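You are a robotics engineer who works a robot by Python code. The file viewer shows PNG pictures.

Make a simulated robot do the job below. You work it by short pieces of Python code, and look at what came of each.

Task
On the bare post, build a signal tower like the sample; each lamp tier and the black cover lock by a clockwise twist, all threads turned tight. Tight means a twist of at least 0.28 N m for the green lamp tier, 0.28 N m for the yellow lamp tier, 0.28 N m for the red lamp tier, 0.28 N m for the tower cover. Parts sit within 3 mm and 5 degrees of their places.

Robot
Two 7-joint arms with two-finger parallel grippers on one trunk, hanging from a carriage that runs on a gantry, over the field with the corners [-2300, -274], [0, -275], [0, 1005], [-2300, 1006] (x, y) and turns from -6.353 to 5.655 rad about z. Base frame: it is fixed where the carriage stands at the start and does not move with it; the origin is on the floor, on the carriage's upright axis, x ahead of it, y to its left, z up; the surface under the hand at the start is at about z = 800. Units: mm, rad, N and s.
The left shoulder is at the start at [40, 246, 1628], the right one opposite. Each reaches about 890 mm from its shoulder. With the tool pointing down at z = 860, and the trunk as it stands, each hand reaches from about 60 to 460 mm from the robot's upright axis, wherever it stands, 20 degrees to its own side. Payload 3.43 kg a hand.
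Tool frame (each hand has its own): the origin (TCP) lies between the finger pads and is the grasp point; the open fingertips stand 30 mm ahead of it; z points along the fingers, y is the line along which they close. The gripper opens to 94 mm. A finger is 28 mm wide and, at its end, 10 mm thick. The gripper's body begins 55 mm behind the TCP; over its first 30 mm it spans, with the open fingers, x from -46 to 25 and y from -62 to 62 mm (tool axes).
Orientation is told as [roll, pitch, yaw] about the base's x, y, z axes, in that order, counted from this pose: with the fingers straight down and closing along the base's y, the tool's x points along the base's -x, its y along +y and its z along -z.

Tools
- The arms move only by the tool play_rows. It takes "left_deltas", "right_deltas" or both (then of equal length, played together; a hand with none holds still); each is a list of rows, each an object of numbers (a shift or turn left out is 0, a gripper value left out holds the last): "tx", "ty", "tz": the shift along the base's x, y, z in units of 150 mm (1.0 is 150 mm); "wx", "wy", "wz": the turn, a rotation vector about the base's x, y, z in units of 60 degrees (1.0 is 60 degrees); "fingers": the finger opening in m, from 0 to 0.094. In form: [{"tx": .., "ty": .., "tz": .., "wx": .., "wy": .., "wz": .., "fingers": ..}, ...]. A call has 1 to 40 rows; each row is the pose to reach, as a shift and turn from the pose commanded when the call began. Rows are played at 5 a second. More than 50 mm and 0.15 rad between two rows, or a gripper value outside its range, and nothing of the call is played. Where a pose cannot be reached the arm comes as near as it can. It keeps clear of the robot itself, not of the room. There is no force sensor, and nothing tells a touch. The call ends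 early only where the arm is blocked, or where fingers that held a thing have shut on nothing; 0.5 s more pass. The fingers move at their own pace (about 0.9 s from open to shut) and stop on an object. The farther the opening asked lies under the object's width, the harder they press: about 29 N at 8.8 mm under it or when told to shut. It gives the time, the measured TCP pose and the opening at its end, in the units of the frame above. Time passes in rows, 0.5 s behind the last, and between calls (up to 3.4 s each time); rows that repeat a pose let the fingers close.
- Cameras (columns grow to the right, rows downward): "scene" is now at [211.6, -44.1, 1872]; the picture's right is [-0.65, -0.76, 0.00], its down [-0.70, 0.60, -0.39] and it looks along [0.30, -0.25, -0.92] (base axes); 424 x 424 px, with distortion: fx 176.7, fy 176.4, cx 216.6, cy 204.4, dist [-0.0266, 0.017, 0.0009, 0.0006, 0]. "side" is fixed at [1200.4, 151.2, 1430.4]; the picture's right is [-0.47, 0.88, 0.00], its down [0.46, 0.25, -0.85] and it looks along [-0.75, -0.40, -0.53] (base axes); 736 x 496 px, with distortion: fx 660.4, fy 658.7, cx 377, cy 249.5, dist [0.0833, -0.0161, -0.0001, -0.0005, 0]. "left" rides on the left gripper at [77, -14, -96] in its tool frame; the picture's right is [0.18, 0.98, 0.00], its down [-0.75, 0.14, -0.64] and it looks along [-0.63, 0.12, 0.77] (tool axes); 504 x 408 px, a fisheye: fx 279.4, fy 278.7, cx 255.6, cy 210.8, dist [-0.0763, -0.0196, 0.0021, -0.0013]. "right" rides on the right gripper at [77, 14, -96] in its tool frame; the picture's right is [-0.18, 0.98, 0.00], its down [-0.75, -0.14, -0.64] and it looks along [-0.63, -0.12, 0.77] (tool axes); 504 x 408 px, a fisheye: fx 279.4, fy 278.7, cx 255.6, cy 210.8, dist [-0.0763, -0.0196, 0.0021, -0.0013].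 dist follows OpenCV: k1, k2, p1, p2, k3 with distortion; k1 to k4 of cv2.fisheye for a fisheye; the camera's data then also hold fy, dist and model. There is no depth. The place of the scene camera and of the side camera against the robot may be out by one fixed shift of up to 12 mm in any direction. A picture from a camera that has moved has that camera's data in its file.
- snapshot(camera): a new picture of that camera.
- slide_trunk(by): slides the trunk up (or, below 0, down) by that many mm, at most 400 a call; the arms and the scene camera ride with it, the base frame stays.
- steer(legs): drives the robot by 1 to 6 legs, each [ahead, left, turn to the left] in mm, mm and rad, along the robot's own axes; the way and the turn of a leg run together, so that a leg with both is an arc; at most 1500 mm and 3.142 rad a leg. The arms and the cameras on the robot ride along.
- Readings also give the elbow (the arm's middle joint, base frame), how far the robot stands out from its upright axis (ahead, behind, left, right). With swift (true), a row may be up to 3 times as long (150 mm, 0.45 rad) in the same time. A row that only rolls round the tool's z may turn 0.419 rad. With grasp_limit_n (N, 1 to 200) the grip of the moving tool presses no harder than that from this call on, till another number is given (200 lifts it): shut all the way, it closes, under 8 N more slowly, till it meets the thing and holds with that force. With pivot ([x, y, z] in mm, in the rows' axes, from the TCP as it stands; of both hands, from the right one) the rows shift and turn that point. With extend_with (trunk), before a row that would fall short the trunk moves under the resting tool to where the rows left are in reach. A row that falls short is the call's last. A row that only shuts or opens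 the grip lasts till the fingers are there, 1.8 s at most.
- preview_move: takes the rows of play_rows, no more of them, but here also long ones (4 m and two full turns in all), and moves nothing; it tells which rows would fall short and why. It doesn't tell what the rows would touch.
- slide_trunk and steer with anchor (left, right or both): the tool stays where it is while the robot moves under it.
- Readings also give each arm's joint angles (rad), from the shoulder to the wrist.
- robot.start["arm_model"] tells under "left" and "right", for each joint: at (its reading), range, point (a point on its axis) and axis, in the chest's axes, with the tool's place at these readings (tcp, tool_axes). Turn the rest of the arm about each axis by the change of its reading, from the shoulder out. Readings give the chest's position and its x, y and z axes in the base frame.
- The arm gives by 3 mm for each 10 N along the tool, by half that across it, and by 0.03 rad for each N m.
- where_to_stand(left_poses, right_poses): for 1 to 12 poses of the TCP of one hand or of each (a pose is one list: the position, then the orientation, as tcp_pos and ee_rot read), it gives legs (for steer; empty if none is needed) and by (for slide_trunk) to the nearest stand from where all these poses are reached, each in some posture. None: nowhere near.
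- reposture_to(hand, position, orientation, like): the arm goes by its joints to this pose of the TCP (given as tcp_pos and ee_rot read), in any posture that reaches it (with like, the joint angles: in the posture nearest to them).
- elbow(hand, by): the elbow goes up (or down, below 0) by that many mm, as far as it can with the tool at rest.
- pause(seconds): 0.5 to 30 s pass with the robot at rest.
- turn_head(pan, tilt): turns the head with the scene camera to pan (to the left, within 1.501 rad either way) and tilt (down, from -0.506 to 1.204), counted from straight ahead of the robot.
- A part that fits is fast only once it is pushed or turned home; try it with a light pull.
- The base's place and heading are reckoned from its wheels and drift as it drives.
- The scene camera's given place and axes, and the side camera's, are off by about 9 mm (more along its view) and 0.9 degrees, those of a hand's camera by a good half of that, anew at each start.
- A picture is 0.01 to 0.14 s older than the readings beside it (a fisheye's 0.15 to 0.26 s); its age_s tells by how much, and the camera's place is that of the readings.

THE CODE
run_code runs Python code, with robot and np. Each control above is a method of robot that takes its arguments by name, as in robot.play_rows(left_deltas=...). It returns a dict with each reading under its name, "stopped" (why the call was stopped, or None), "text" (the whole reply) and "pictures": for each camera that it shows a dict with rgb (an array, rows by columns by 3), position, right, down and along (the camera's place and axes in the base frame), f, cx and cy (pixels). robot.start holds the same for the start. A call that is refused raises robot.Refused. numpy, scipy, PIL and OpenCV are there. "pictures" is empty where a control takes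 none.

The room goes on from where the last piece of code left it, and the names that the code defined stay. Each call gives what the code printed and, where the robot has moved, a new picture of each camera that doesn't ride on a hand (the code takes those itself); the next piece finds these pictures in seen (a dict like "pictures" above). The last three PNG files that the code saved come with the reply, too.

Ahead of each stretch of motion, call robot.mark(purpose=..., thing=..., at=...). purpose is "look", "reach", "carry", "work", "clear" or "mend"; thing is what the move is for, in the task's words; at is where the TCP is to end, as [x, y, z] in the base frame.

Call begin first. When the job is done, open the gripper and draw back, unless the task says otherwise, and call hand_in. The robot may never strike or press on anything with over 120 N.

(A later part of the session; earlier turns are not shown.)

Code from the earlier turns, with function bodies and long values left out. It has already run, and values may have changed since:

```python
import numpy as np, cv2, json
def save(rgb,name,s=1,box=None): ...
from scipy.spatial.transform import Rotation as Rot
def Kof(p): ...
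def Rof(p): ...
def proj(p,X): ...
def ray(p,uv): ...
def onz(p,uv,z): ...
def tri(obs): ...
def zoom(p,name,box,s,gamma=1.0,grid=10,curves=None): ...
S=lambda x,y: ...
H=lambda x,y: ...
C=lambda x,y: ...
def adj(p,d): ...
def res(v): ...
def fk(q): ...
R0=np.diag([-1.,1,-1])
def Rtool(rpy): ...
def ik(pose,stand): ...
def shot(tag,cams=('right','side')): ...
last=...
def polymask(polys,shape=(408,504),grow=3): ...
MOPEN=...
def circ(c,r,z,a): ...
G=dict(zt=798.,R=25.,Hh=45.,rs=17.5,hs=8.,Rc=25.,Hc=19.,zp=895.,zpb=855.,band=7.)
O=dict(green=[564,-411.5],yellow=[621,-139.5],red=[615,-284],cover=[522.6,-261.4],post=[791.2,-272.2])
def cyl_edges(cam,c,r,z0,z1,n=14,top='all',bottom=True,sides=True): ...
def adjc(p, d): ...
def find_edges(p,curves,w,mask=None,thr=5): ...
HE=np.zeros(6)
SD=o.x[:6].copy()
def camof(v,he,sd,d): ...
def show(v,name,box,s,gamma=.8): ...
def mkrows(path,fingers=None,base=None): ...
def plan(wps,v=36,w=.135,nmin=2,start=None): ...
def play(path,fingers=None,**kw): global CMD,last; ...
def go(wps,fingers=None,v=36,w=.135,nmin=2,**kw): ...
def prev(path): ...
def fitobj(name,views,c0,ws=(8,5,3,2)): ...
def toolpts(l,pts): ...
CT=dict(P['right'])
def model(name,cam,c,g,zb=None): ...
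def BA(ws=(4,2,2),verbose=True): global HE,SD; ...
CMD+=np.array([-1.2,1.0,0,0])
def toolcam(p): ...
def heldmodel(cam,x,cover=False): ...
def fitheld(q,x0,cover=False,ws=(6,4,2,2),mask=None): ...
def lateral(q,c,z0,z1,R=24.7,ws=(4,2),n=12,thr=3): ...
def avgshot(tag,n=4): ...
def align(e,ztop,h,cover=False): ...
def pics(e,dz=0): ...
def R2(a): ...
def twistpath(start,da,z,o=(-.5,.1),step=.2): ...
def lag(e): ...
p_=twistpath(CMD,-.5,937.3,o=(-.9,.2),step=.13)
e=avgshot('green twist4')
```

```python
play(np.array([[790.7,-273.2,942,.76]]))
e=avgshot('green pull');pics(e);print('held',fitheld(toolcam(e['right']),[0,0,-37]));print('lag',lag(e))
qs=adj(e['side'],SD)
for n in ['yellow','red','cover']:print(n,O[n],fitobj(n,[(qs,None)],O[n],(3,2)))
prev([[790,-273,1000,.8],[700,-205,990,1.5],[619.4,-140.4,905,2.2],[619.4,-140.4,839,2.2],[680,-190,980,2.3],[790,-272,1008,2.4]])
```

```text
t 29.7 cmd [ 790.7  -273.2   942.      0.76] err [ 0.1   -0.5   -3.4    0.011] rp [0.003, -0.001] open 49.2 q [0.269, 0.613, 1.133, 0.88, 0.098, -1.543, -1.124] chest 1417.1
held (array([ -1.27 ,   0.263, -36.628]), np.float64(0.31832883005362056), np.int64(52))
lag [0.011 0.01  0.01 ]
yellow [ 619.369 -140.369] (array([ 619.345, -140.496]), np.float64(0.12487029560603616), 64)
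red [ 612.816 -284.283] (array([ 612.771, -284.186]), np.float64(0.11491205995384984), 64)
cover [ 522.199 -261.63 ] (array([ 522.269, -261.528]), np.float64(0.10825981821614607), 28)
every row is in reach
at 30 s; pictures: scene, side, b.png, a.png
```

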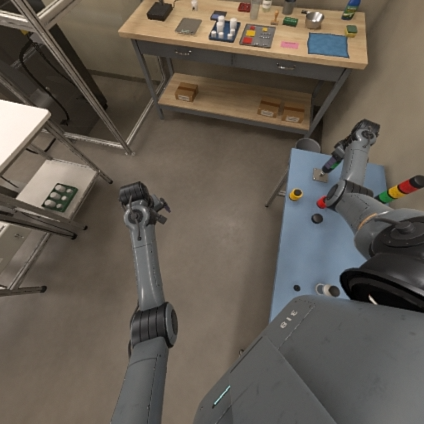

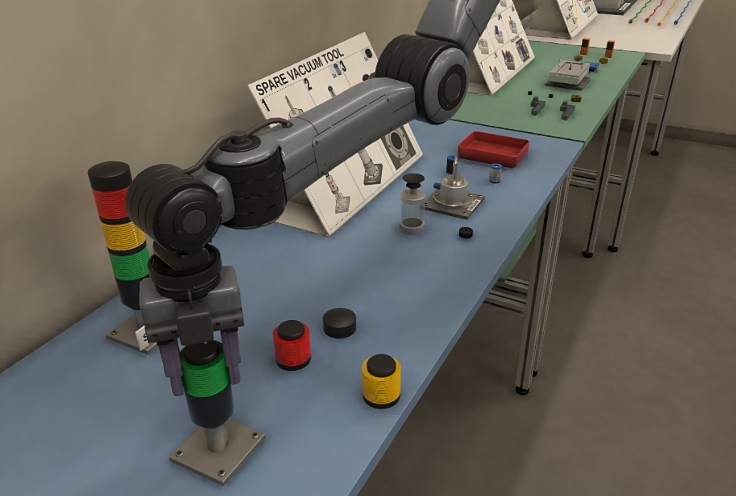

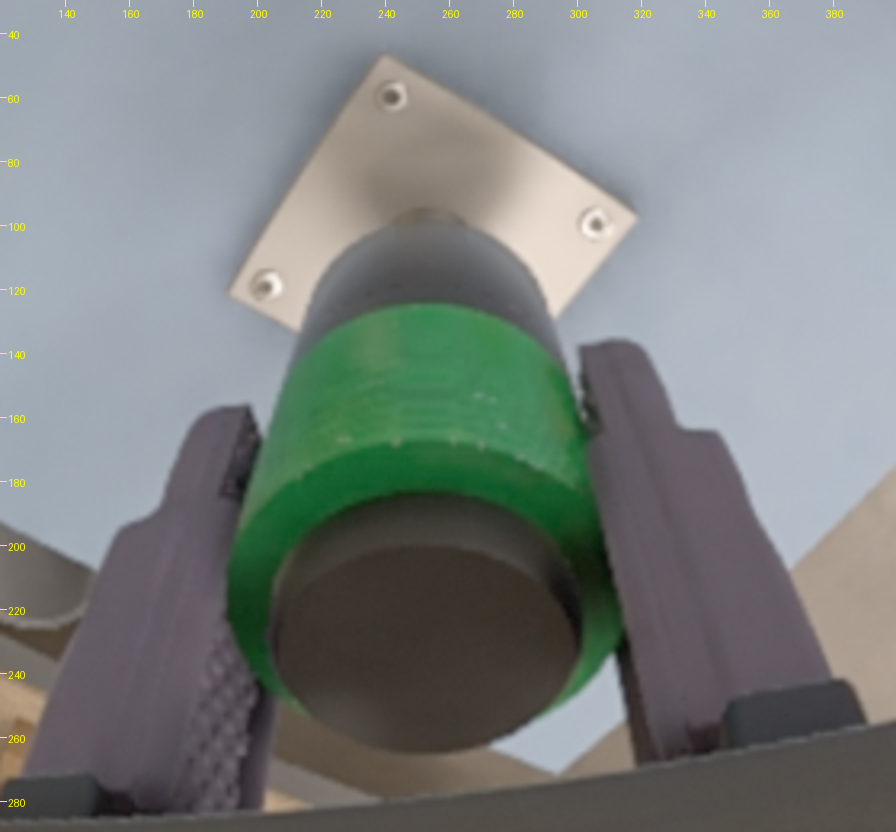

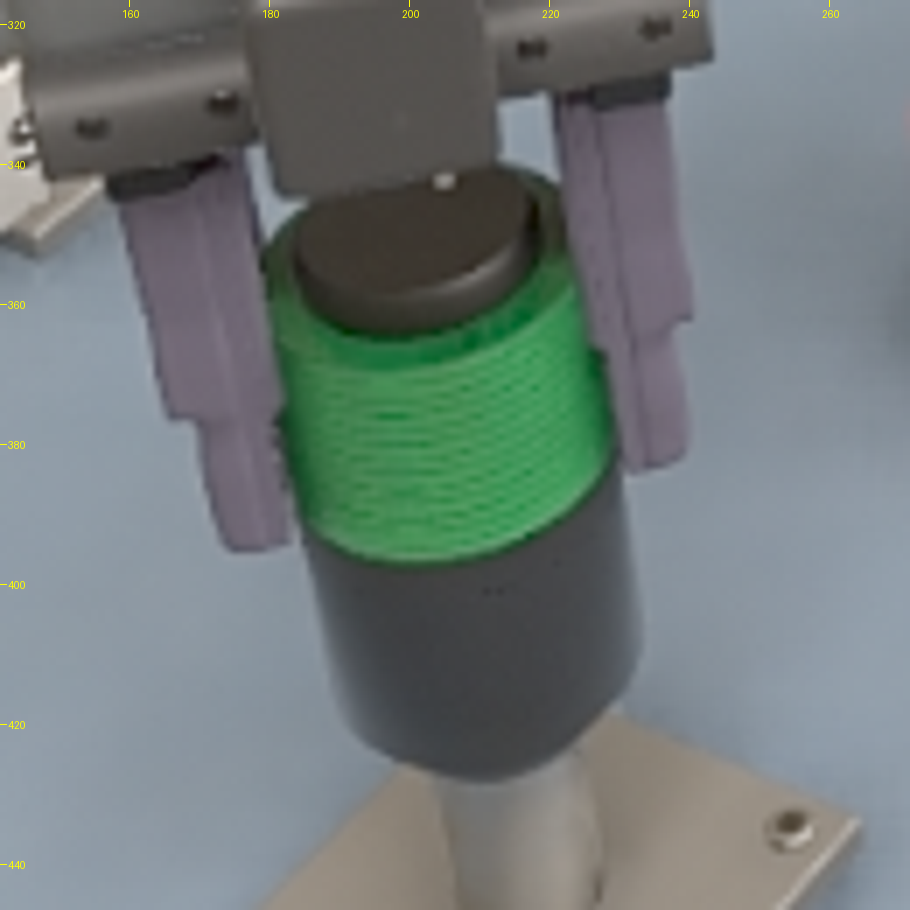

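```python
robot.mark(purpose='clear',thing='green lamp tier',at=[790.5,-273,942])
play(np.array([CMD]),.08)
robot.mark(purpose='reach',thing='yellow lamp tier',at=[619.4,-140.4,839])
go([[790,-273,990,.85],[765,-253,1005,1.1],[670,-180,965,1.8],[619.4,-140.4,903,2.3]])
e=shot('above yellow')
qs=adj(e['side'],SD);qh=adjc(e['right'],HE)
def relfit(e,name):
    q=toolcam(e['right']);x0=np.r_[R2(-CMD[3])@(O[name]-CMD[:2]),800-CMD[2]]
    x,m,n=fitheld(q,x0,name=='cover',mask=MOPEN);print('rel',x,m,n,'-> cmd frame',CMD[:2]+R2(CMD[3])@x[:2],CMD[2]+x[2]);return x
print(O['yellow'],fitobj('yellow',[(qs,None)],O['yellow'],(3,2)),fitobj('yellow',[(qh,MOPEN)],O['yellow']));relfit(e,'yellow')
zoom(qh,'b.png',(0,0,504,408),2,.8,20,[proj(qh,c) for c in model('yellow',qh['position'],O['yellow'],G)])
zoom(qs,'a.png',(160,320,280,440),7,.7,20,[proj(qs,c) for c in heldmodel(qs['position'],np.r_[O['post'],900])])
print('green on post',fitheld(qs,[*O['post'],900],ws=(3,2)))
```

```text
t 30.8 cmd [ 790.7  -273.2   942.      0.76] err [-0.2   -0.5    0.     0.002] rp [0.002, -0.002] open 80.3 q [0.269, 0.614, 1.131, 0.887, 0.103, -1.55, -1.119] chest 1417.4
t 34.1 cmd [ 619.4 -140.4  903.     2.3] err [ 0.6   -0.6   -1.4   -0.004] rp [0.006, 0.0] open 80.3 q [0.058, 0.012, 1.134, 1.646, -0.412, -1.698, -2.059] chest 1417.4
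[ 619.369 -140.369] (array([ 619.337, -140.358]), np.float64(0.13362708231730142), 44) (array([ 620.377, -141.441]), np.float64(0.2712456012269151), 63)
rel [  -0.989   -1.155 -102.835] 0.1364251587309791 63 -> cmd frame [ 620.92  -140.368] 800.1647668853807
green on post (array([ 793.507, -267.066,  905.713]), np.float64(0.1441460635231299), np.int64(57))
at 34 s; pictures: scene, side, b.png, a.png
```

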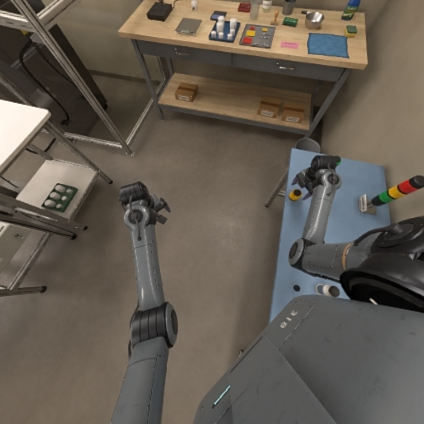

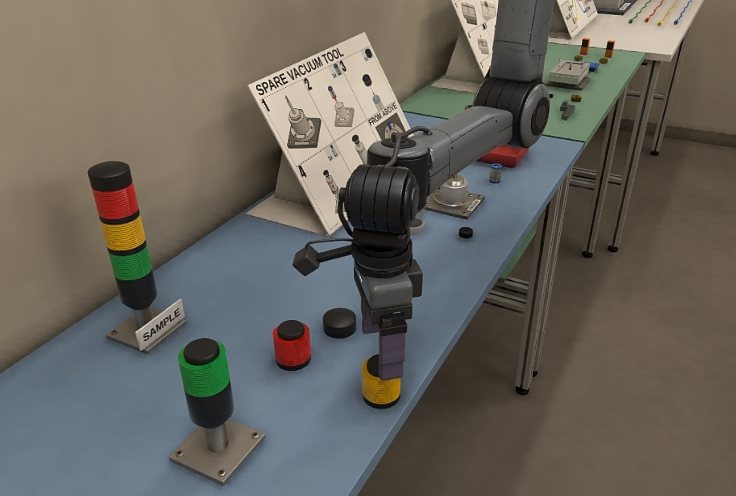

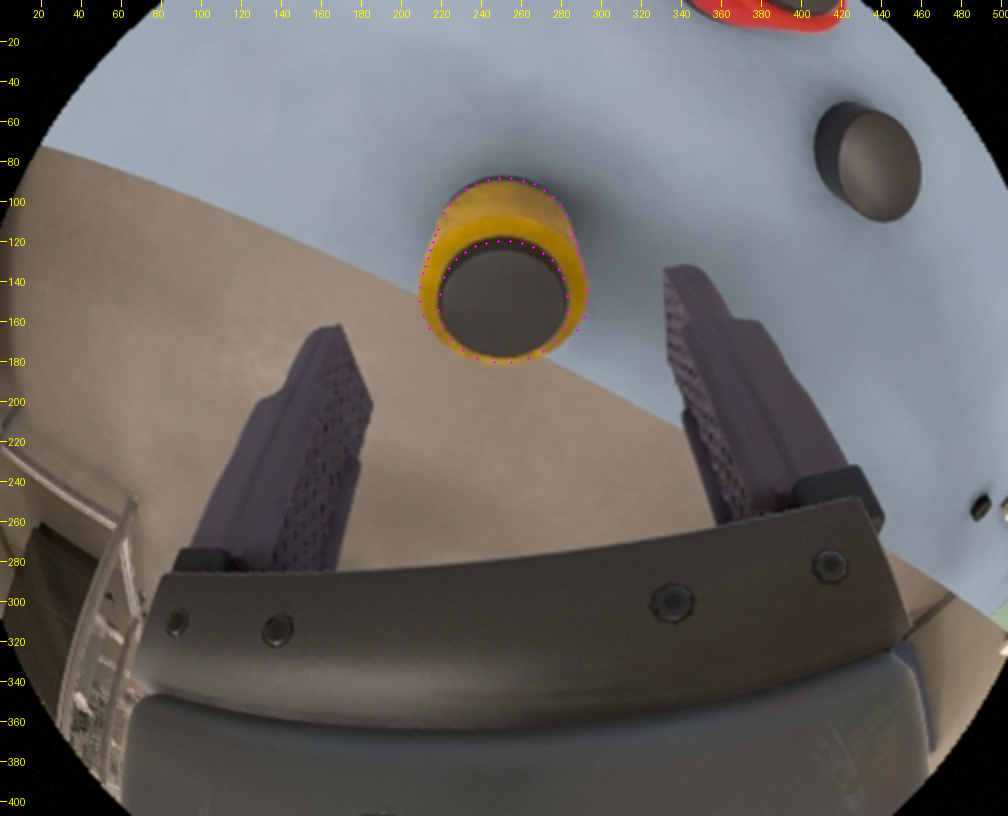

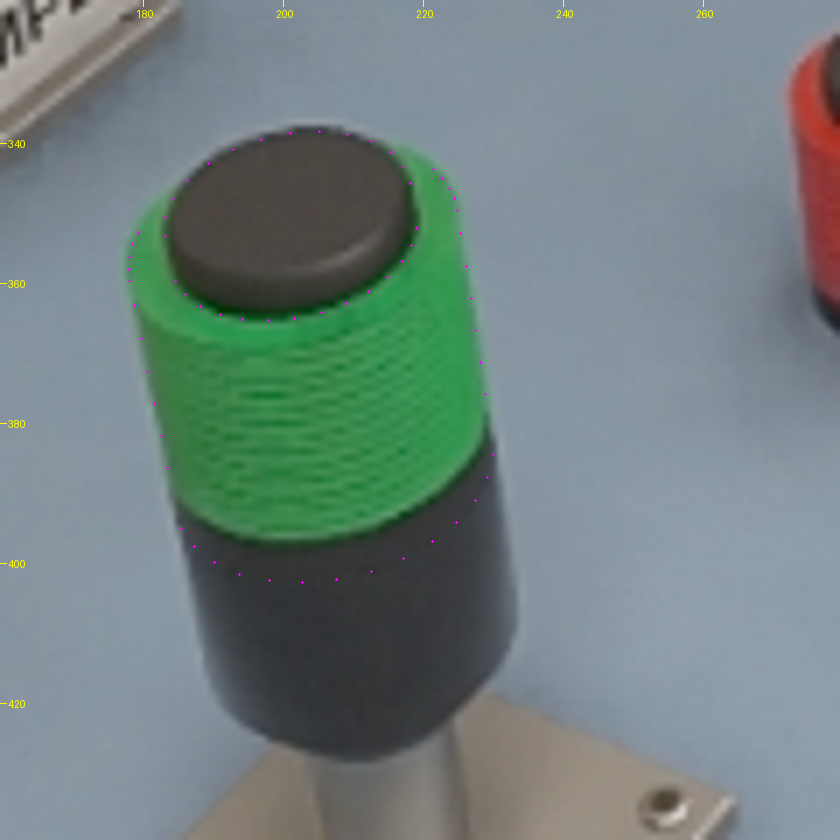

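```python
robot.mark(purpose='reach',thing='yellow lamp tier',at=[620.6,-140.3,839])
path=plan([[620.6,-140.3,839,2.3]],v=18)
play(np.vstack([path,path[-1]]),[.08]*(len(path)-3)+[.07]*3+[0])
e=shot('yellow gripped');xh=fitheld(toolcam(e['right']),[0,0,-38]);print('held',xh)
assert 46<last['right_opening']<52 and np.abs(xh[0][:2]).max()<3
robot.mark(purpose='carry',thing='yellow lamp tier',at=[790,-272.4,987])
go([[624,-143,890,2.3],[680,-187,990,2.33],[735,-230,1012,2.37],[789.8,-272.2,1005,2.4]])
e=avgshot('yellow over');off=align(e,948,37.5);pics(e);print('held',fitheld(toolcam(e['right']),[0,0,-38]))
```

```text
t 36.8 cmd [ 620.6 -140.3  839.     2.3] err [ 0.4    0.2   -1.9    0.003] rp [0.006, -0.001] open 49.5 q [0.005, 0.066, 1.063, 1.445, -0.393, -1.508, -2.014] chest 1417.4
held (array([ -0.385,   0.067, -37.123]), np.float64(0.2624258477200817), np.int64(58))
t 39.2 cmd [ 789.8 -272.2 1005.     2.4] err [ 0.5   -1.2    0.6   -0.002] rp [0.008, 0.0] open 49.7 q [0.267, 0.635, 1.244, 1.031, -0.473, -1.73, -2.278] chest 1417.4
side held (np.float64(-0.04631731973417808), np.float64(24.886045380265415), array([-0.729,  0.684]), 23) 
side base (np.float64(-0.04373764643968211), np.float64(24.703370586866747), array([-0.729,  0.684]), 24) 
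hand held (array([ 789.8  , -272.213,  968.187]), np.float64(0.23484343082905892), np.int64(58)) 
hand base (np.float64(1.608274684088293), np.float64(25.117892421907197), array([0.802, 0.598]), 24)
held - base [-0.8   -0.856]  hand only [ 0.835 -0.358]
held (array([ -0.752,   0.22 , -36.869]), np.float64(0.2540166765213132), np.int64(58))
at 39 s; pictures: scene, side, b.png, a.png
```

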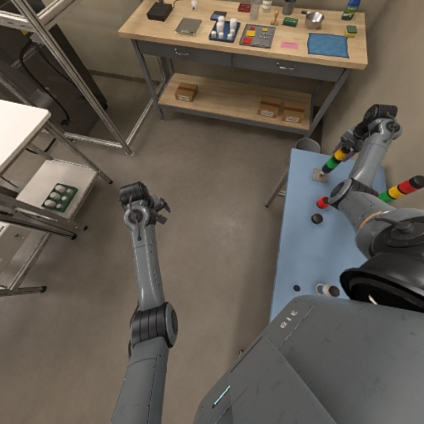

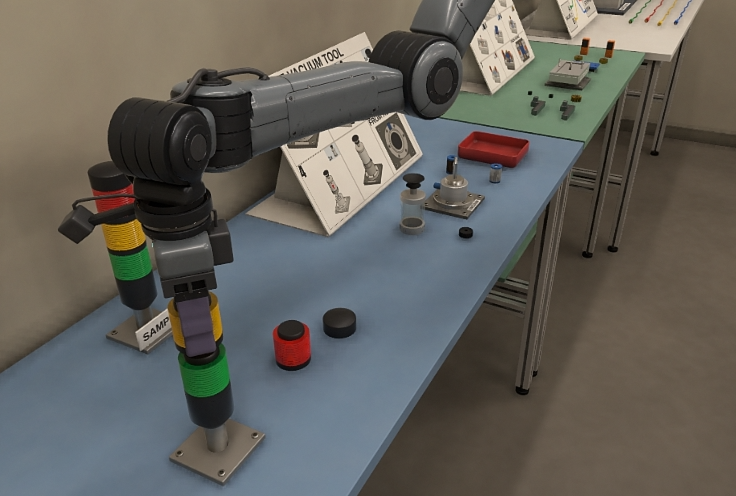

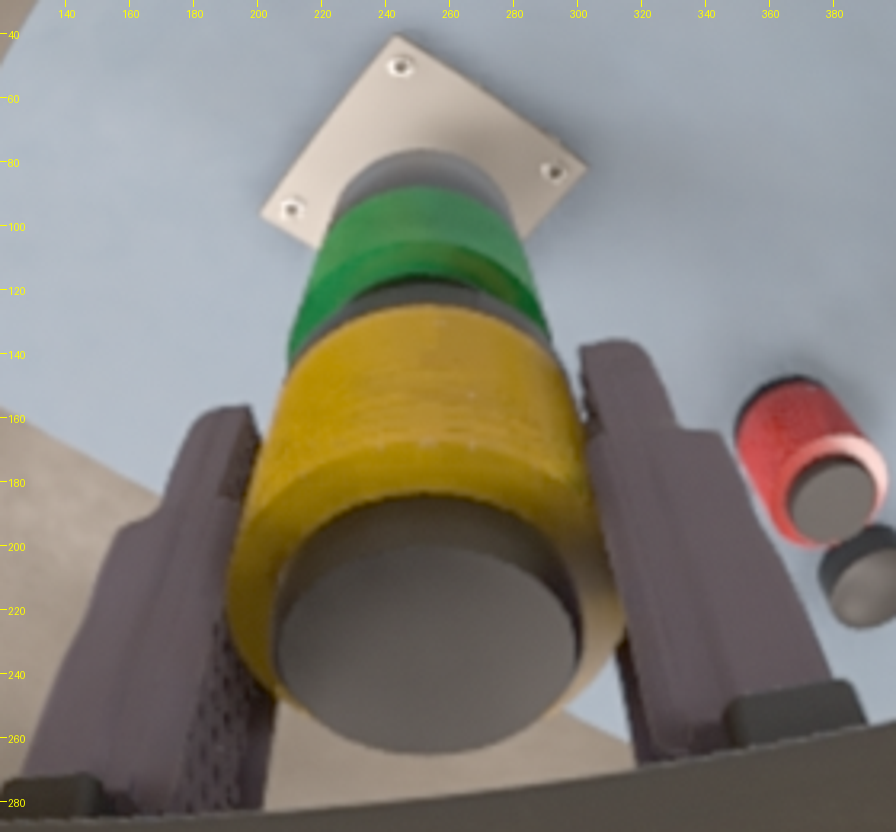

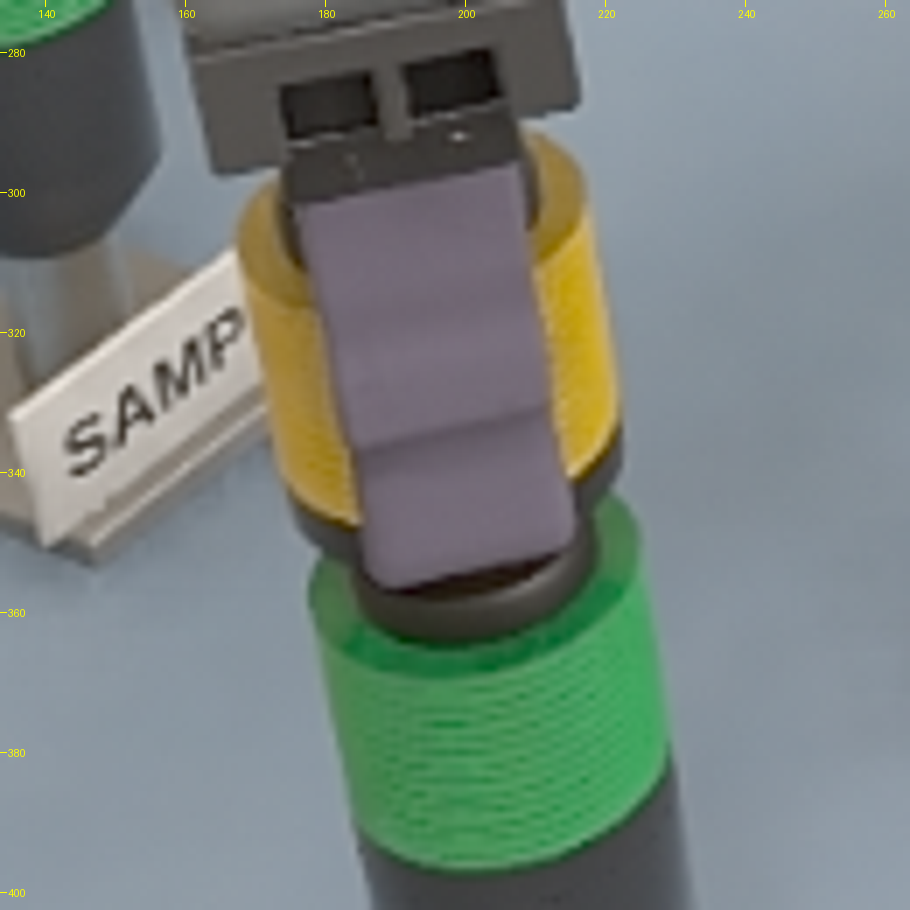

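```python
def seat(xy,z):
    a=CMD.copy();b=np.array([*xy,z,CMD[3]])
    u=np.array([.15,.36,.55,.72,.87,1.]);p=a+(b-a)*u[:,None];p[:,:2]=a[:2]+(b-a)[:2]*np.minimum(1,u/.36)[:,None];return p
robot.mark(purpose='carry',thing='yellow lamp tier',at=[790.5,-271.7,986])
play(seat([790.5,-271.7],986))
e=avgshot('yellow set');off=align(e,945,35);print('lag',lag(e));pics(e)
import shutil;shutil.copy('a.png','c.png')
assert last['right_tcp_pos'][2]<991.5 and np.linalg.norm(off)<1.5
robot.mark(purpose='work',thing='yellow lamp tier',at=[790.5,-272.5,985.5])
play(twistpath(CMD,-1.55,985.3,o=(-.7,.2),step=.2))
e=avgshot('yellow twist');pics(e);print('held',fitheld(toolcam(e['right']),[0,0,-37]));print('lag',lag(e))
```

```text
t 40.7 cmd [ 790.5 -271.7  986.     2.4] err [-0.4   -1.5    1.6   -0.004] rp [0.008, -0.002] open 49.7 q [0.253, 0.641, 1.23, 0.983, -0.466, -1.679, -2.271] chest 1417.6
side held (np.float64(0.0033608748292867706), np.float64(24.821184627125028), array([-0.729,  0.684]), 24) 
side base (np.float64(-0.049980270933263675), np.float64(24.727119479257855), array([-0.729,  0.684]), 24) 
hand held (array([ 790.019, -273.286,  953.127]), np.float64(0.3141117519751354), np.int64(58)) 
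hand base (np.float64(-0.07516806453448724), np.float64(25.008926470881736), array([0.804, 0.595]), 24)
held - base [0.016 0.095]  hand only [ 1.054 -1.432]
lag [-0.004 -0.003 -0.004]
t 42.9 cmd [ 791.493 -271.926  985.3      0.85 ] err [-2.293 -1.974  0.9    0.008] rp [0.003, 0.001] open 49.7 q [0.264, 0.613, 1.098, 1.016, 0.222, -1.681, -1.307] chest 1417.4
held (array([ -0.674,   0.228, -37.074]), np.float64(0.36969412366932664), np.int64(55))
lag [0.008 0.009 0.008]
at 43 s; pictures: scene, side, c.png, b.png, a.png
```

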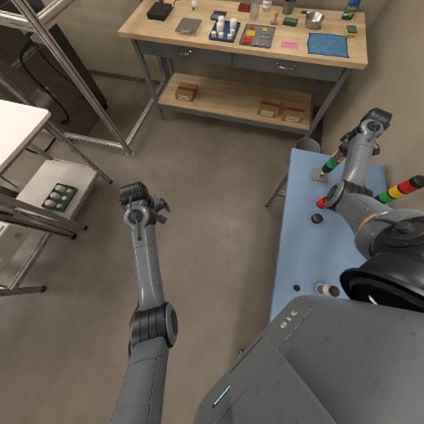

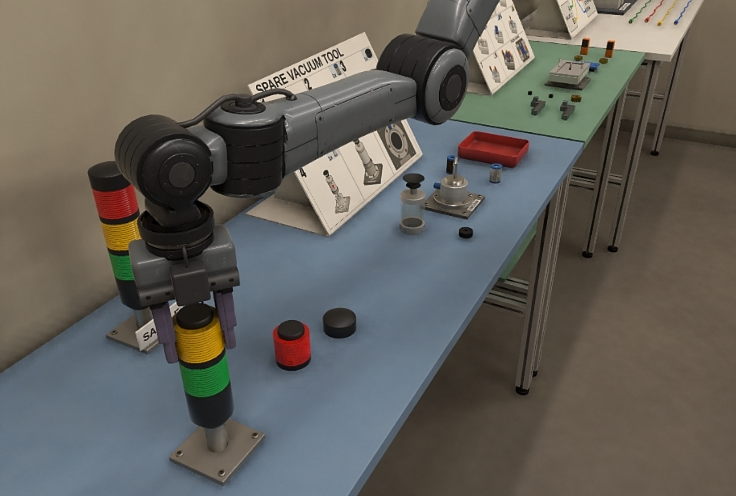

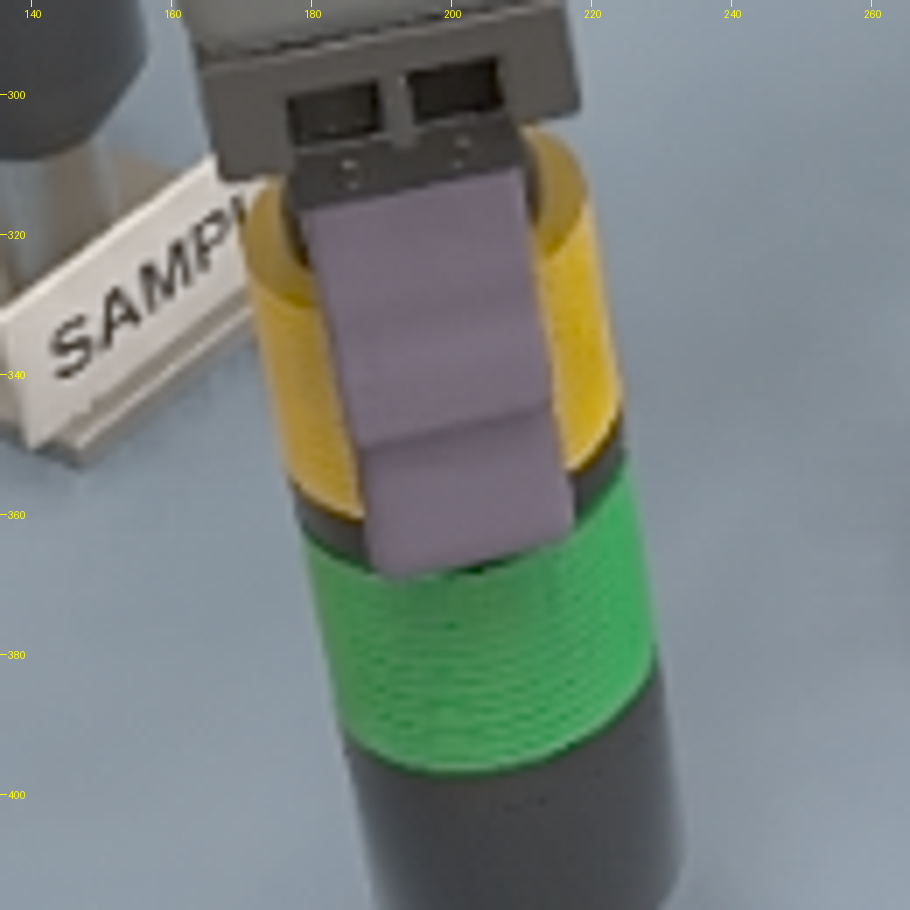

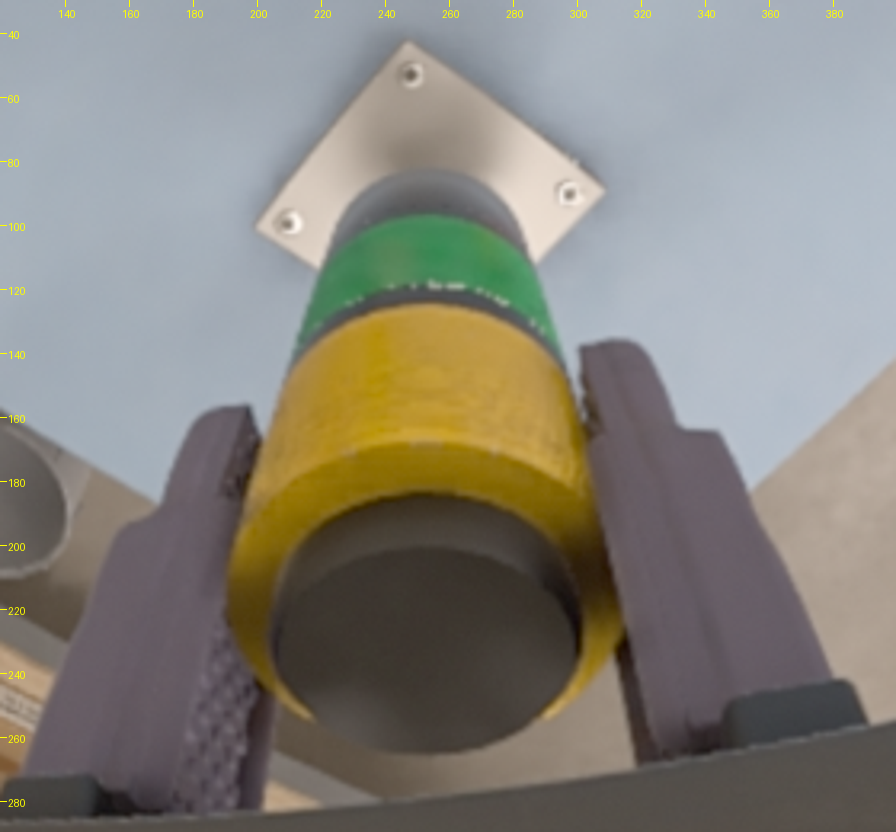

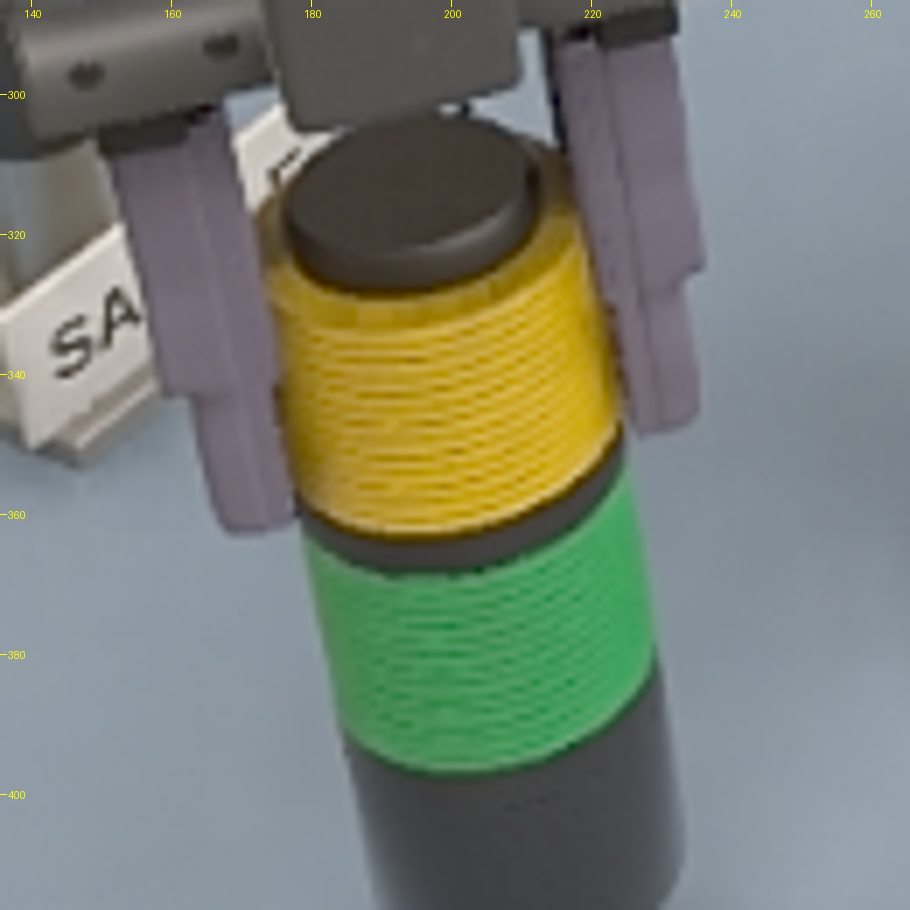

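```python
p_=twistpath(CMD,-.15,985.5,o=(-.7,.2),step=.075);p_[:,:2]+=np.array([.5,1])[:,None]*[-1,-1.1]
play(p_)
e=avgshot('yellow twist2');pics(e);print('held',fitheld(toolcam(e['right']),[0,0,-37]));print('lag',lag(e))
```

```text
t 43.6 cmd [ 790.545 -273.122  985.5      0.7  ] err [-1.145 -0.578 -0.7    0.018] rp [0.004, 0.0] open 49.8 q [0.265, 0.614, 1.084, 1.009, 0.284, -1.677, -1.216] chest 1417.4
held (array([ -0.844,   0.063, -36.739]), np.float64(0.39231206217171827), np.int64(57))
lag [0.018 0.015 0.016]
at 44 s; pictures: scene, side, b.png, a.png
```

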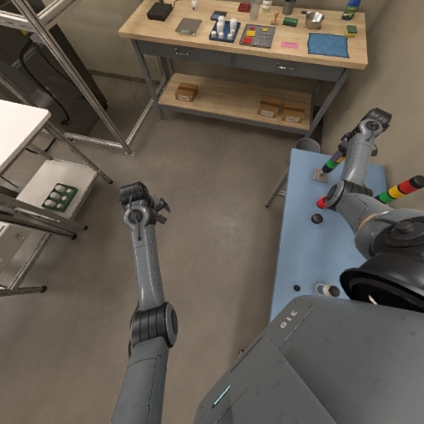

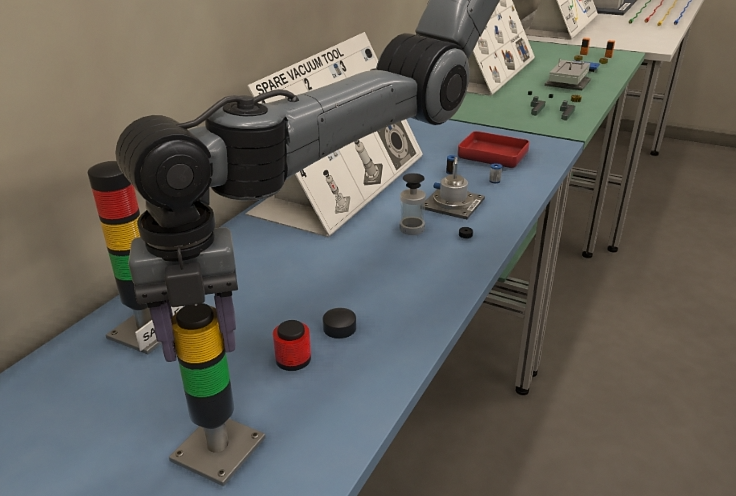

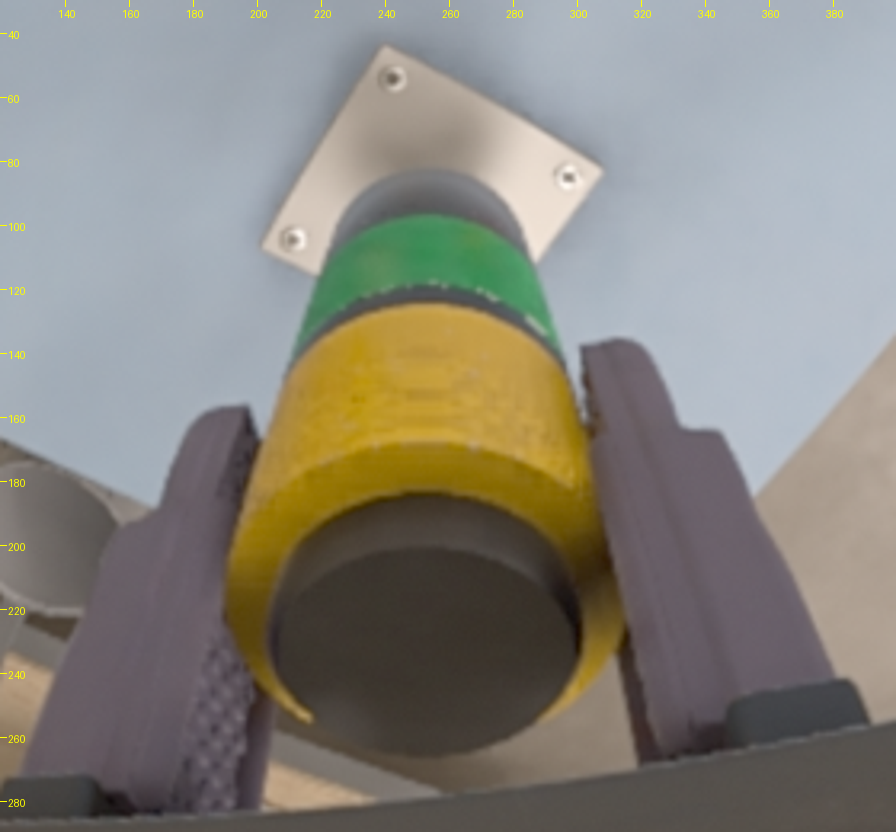

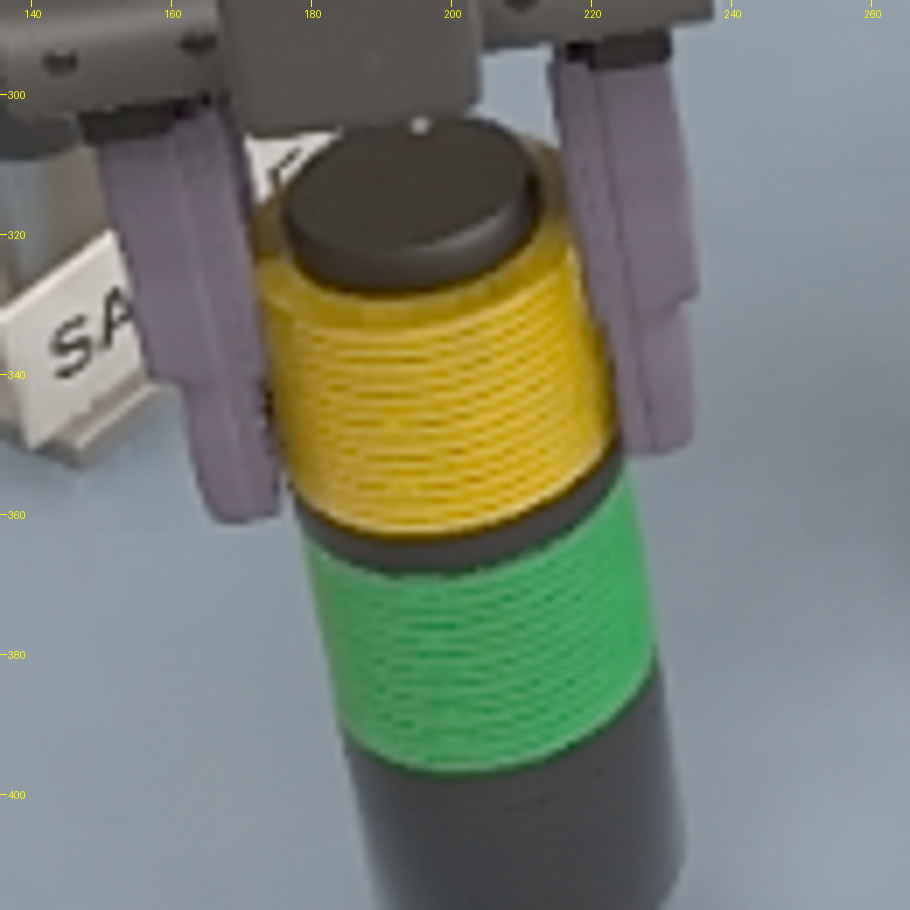

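```python
play(np.array([[790.3,-273.3,989.5,.705]]))
e=avgshot('yellow pull');pics(e);shutil.copy('a.png','c.png');print('held',fitheld(toolcam(e['right']),[0,0,-37]));print('lag',lag(e))
assert last['right_tcp_pos'][2]<988
prev([[790,-273,1050,.8],[690,-279,1020,1.5],[613.5,-284.3,903,2.2],[613.5,-284.3,839,2.2],[680,-280,1030,2.3],[790,-272,1056,2.4]])
robot.mark(purpose='clear',thing='yellow lamp tier',at=[790.3,-273.3,989.5])
play(np.array([CMD]),.08)
robot.mark(purpose='reach',thing='red lamp tier',at=[613.5,-284.3,839])
go([[790,-273,1038,.8],[760,-275,1053,1.0],[670,-280,990,1.65],[613.6,-284.2,903,2.2]])
e=shot('above red')
qs=adj(e['side'],SD);qh=adjc(e['right'],HE)
print(O['red'],fitobj('red',[(qs,None)],O['red'],(3,2)),fitobj('red',[(qh,MOPEN)],O['red']));relfit(e,'red')
zoom(qh,'b.png',(0,0,504,408),2,.8,20,[proj(qh,c) for c in model('red',qh['position'],O['red'],G)])
zoom(qs,'a.png',(150,290,280,440),6,.7,20,[proj(qs,c) for c in heldmodel(qs['position'],np.r_[O['post'],948])])
```

```text
t 44.0 cmd [ 790.3   -273.3    989.5      0.705] err [-1.    -0.5   -4.7    0.009] rp [0.003, 0.0] open 49.5 q [0.265, 0.614, 1.084, 1.011, 0.286, -1.679, -1.215] chest 1417.2
held (array([ -0.667,   0.087, -36.618]), np.float64(0.25659346953433276), np.int64(56))
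lag [0.009 0.008 0.008]
every row is in reach
t 45.0 cmd [ 790.3   -273.3    989.5      0.705] err [ 1.3    0.5   -1.     0.002] rp [0.004, 0.002] open 79.6 q [0.267, 0.618, 1.08, 1.011, 0.29, -1.684, -1.21] chest 1417.4
t 48.3 cmd [ 613.6 -284.2  903.     2.2] err [-0.2   -1.7   -1.4    0.003] rp [0.0, -0.006] open 79.6 q [0.047, 0.108, 1.431, 1.564, -0.262, -1.684, -2.414] chest 1418.4
[ 612.816 -284.283] (array([ 613.158, -283.995]), np.float64(0.13297227307560391), 58) (array([ 614.106, -285.905]), np.float64(0.18453243244769965), 63)
rel [  -0.575    0.462 -103.078] 0.2542191012141379 64 -> cmd frame [ 613.565 -284.937] 799.9222057911371
at 48 s; pictures: scene, side, c.png, b.png, a.png
```

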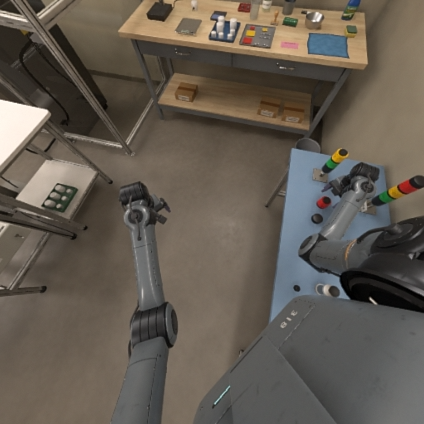

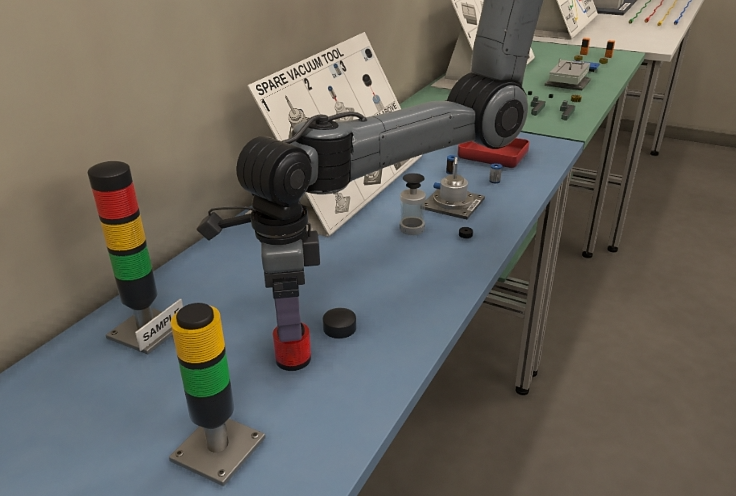

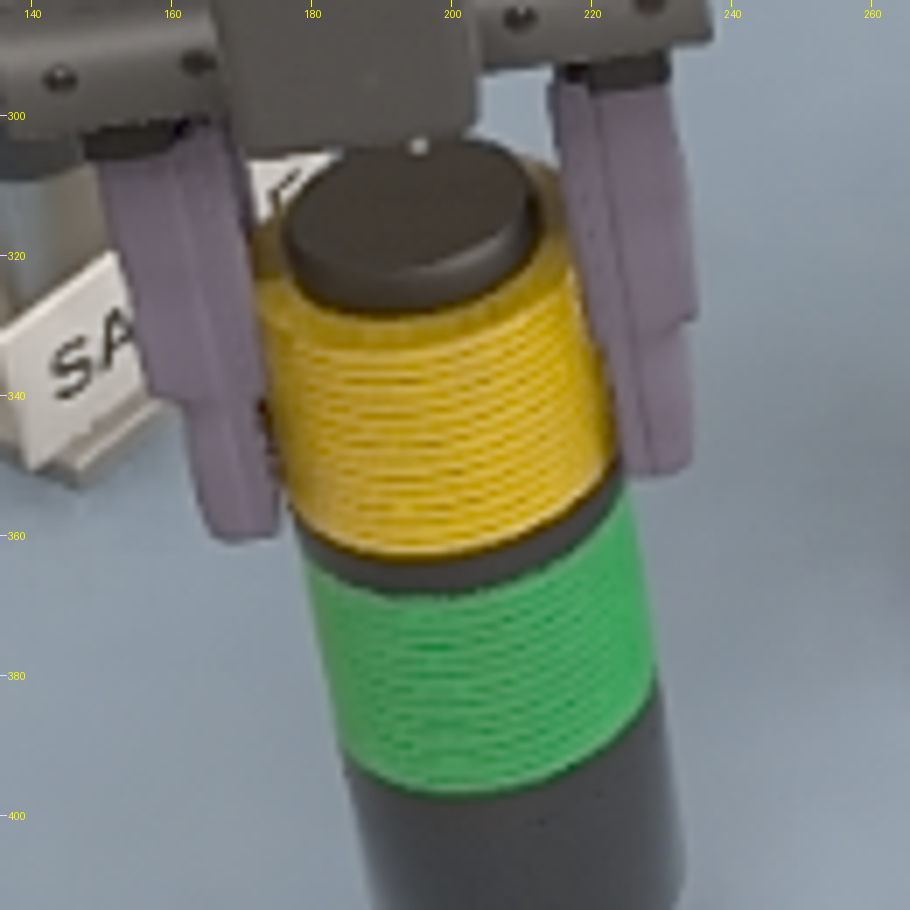

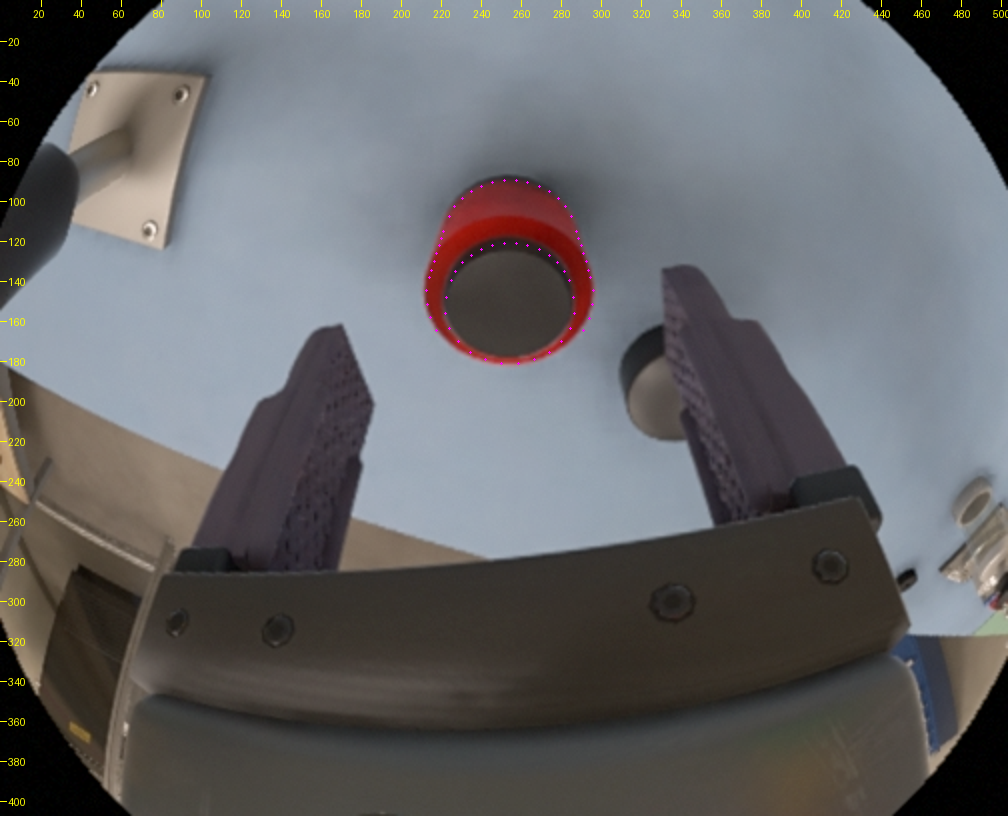

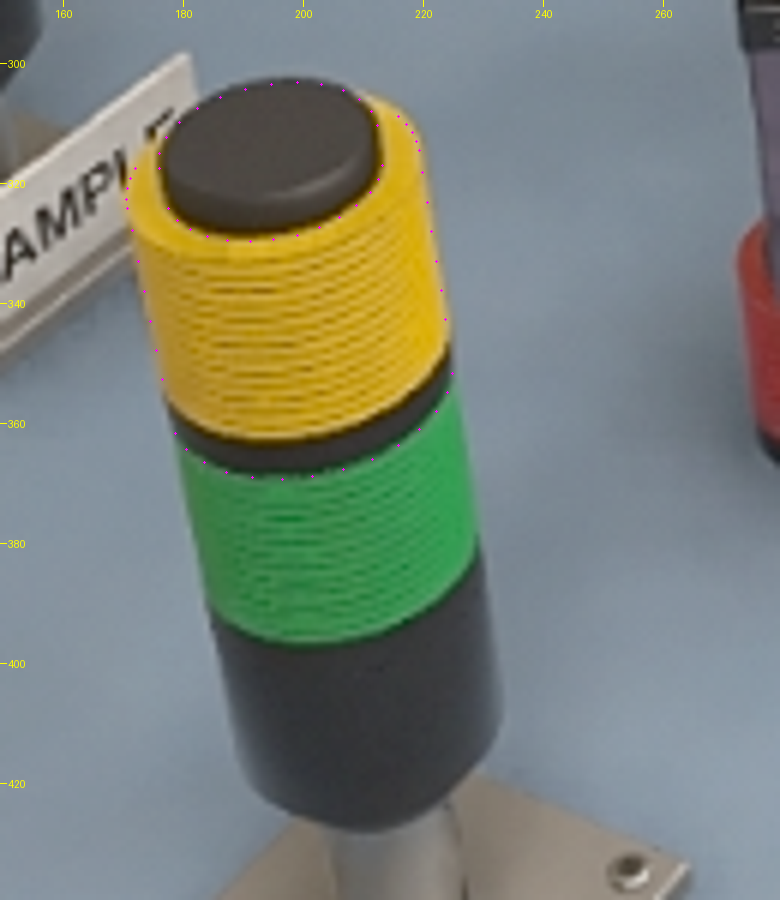

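```python
robot.mark(purpose='reach',thing='red lamp tier',at=[613.6,-284.7,839])
path=plan([[613.6,-284.7,839,2.2]],v=18)
play(np.vstack([path,path[-1]]),[.08]*(len(path)-3)+[.07]*3+[0],grasp_limit_n=22)
e=shot('red gripped');xh=fitheld(toolcam(e['right']),[0,0,-38]);print('held',xh)
assert 46<last['right_opening']<52 and np.abs(xh[0][:2]).max()<3
robot.mark(purpose='carry',thing='red lamp tier',at=[790,-272,1034])
go([[617,-284.5,890,2.2],[675,-280,1025,2.3],[730,-276,1060,2.36],[790,-272,1053,2.4]])
e=avgshot('red over');off=align(e,996,37.5);pics(e);print('held',fitheld(toolcam(e['right']),[0,0,-38]))
```

```text
t 50.8 cmd [ 613.6 -284.7  839.     2.2] err [ 1.3   -0.5   -1.4    0.003] rp [0.006, 0.001] open 49.6 q [0.003, 0.131, 1.382, 1.368, -0.253, -1.499, -2.372] chest 1418.4
held (array([ -0.295,   0.168, -37.653]), np.float64(0.48900242017971496), np.int64(56))
t 53.4 cmd [ 790.  -272.  1053.     2.4] err [ 0.7   -1.5    0.3   -0.004] rp [0.003, 0.002] open 49.4 q [0.29, 0.63, 1.203, 1.162, -0.25, -1.852, -2.471] chest 1417.9
side held (np.float64(-0.11356607400763012), np.float64(24.664881275049588), array([-0.729,  0.684]), 24) 
side base (np.float64(-0.012071046986607851), np.float64(24.957302314943806), array([-0.729,  0.684]), 24) 
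hand held (array([ 791.02 , -271.523, 1015.733]), np.float64(0.3627077442318691), np.int64(57)) 
hand base (np.float64(0.990786321854442), np.float64(22.927305015936483), array([0.794, 0.608]), 16)
held - base [0.647 0.541]  hand only [2.055 0.331]
held (array([ -0.631,   0.204, -37.272]), np.float64(0.3644710240998478), np.int64(57))
at 53 s; pictures: scene, side, b.png, a.png
```

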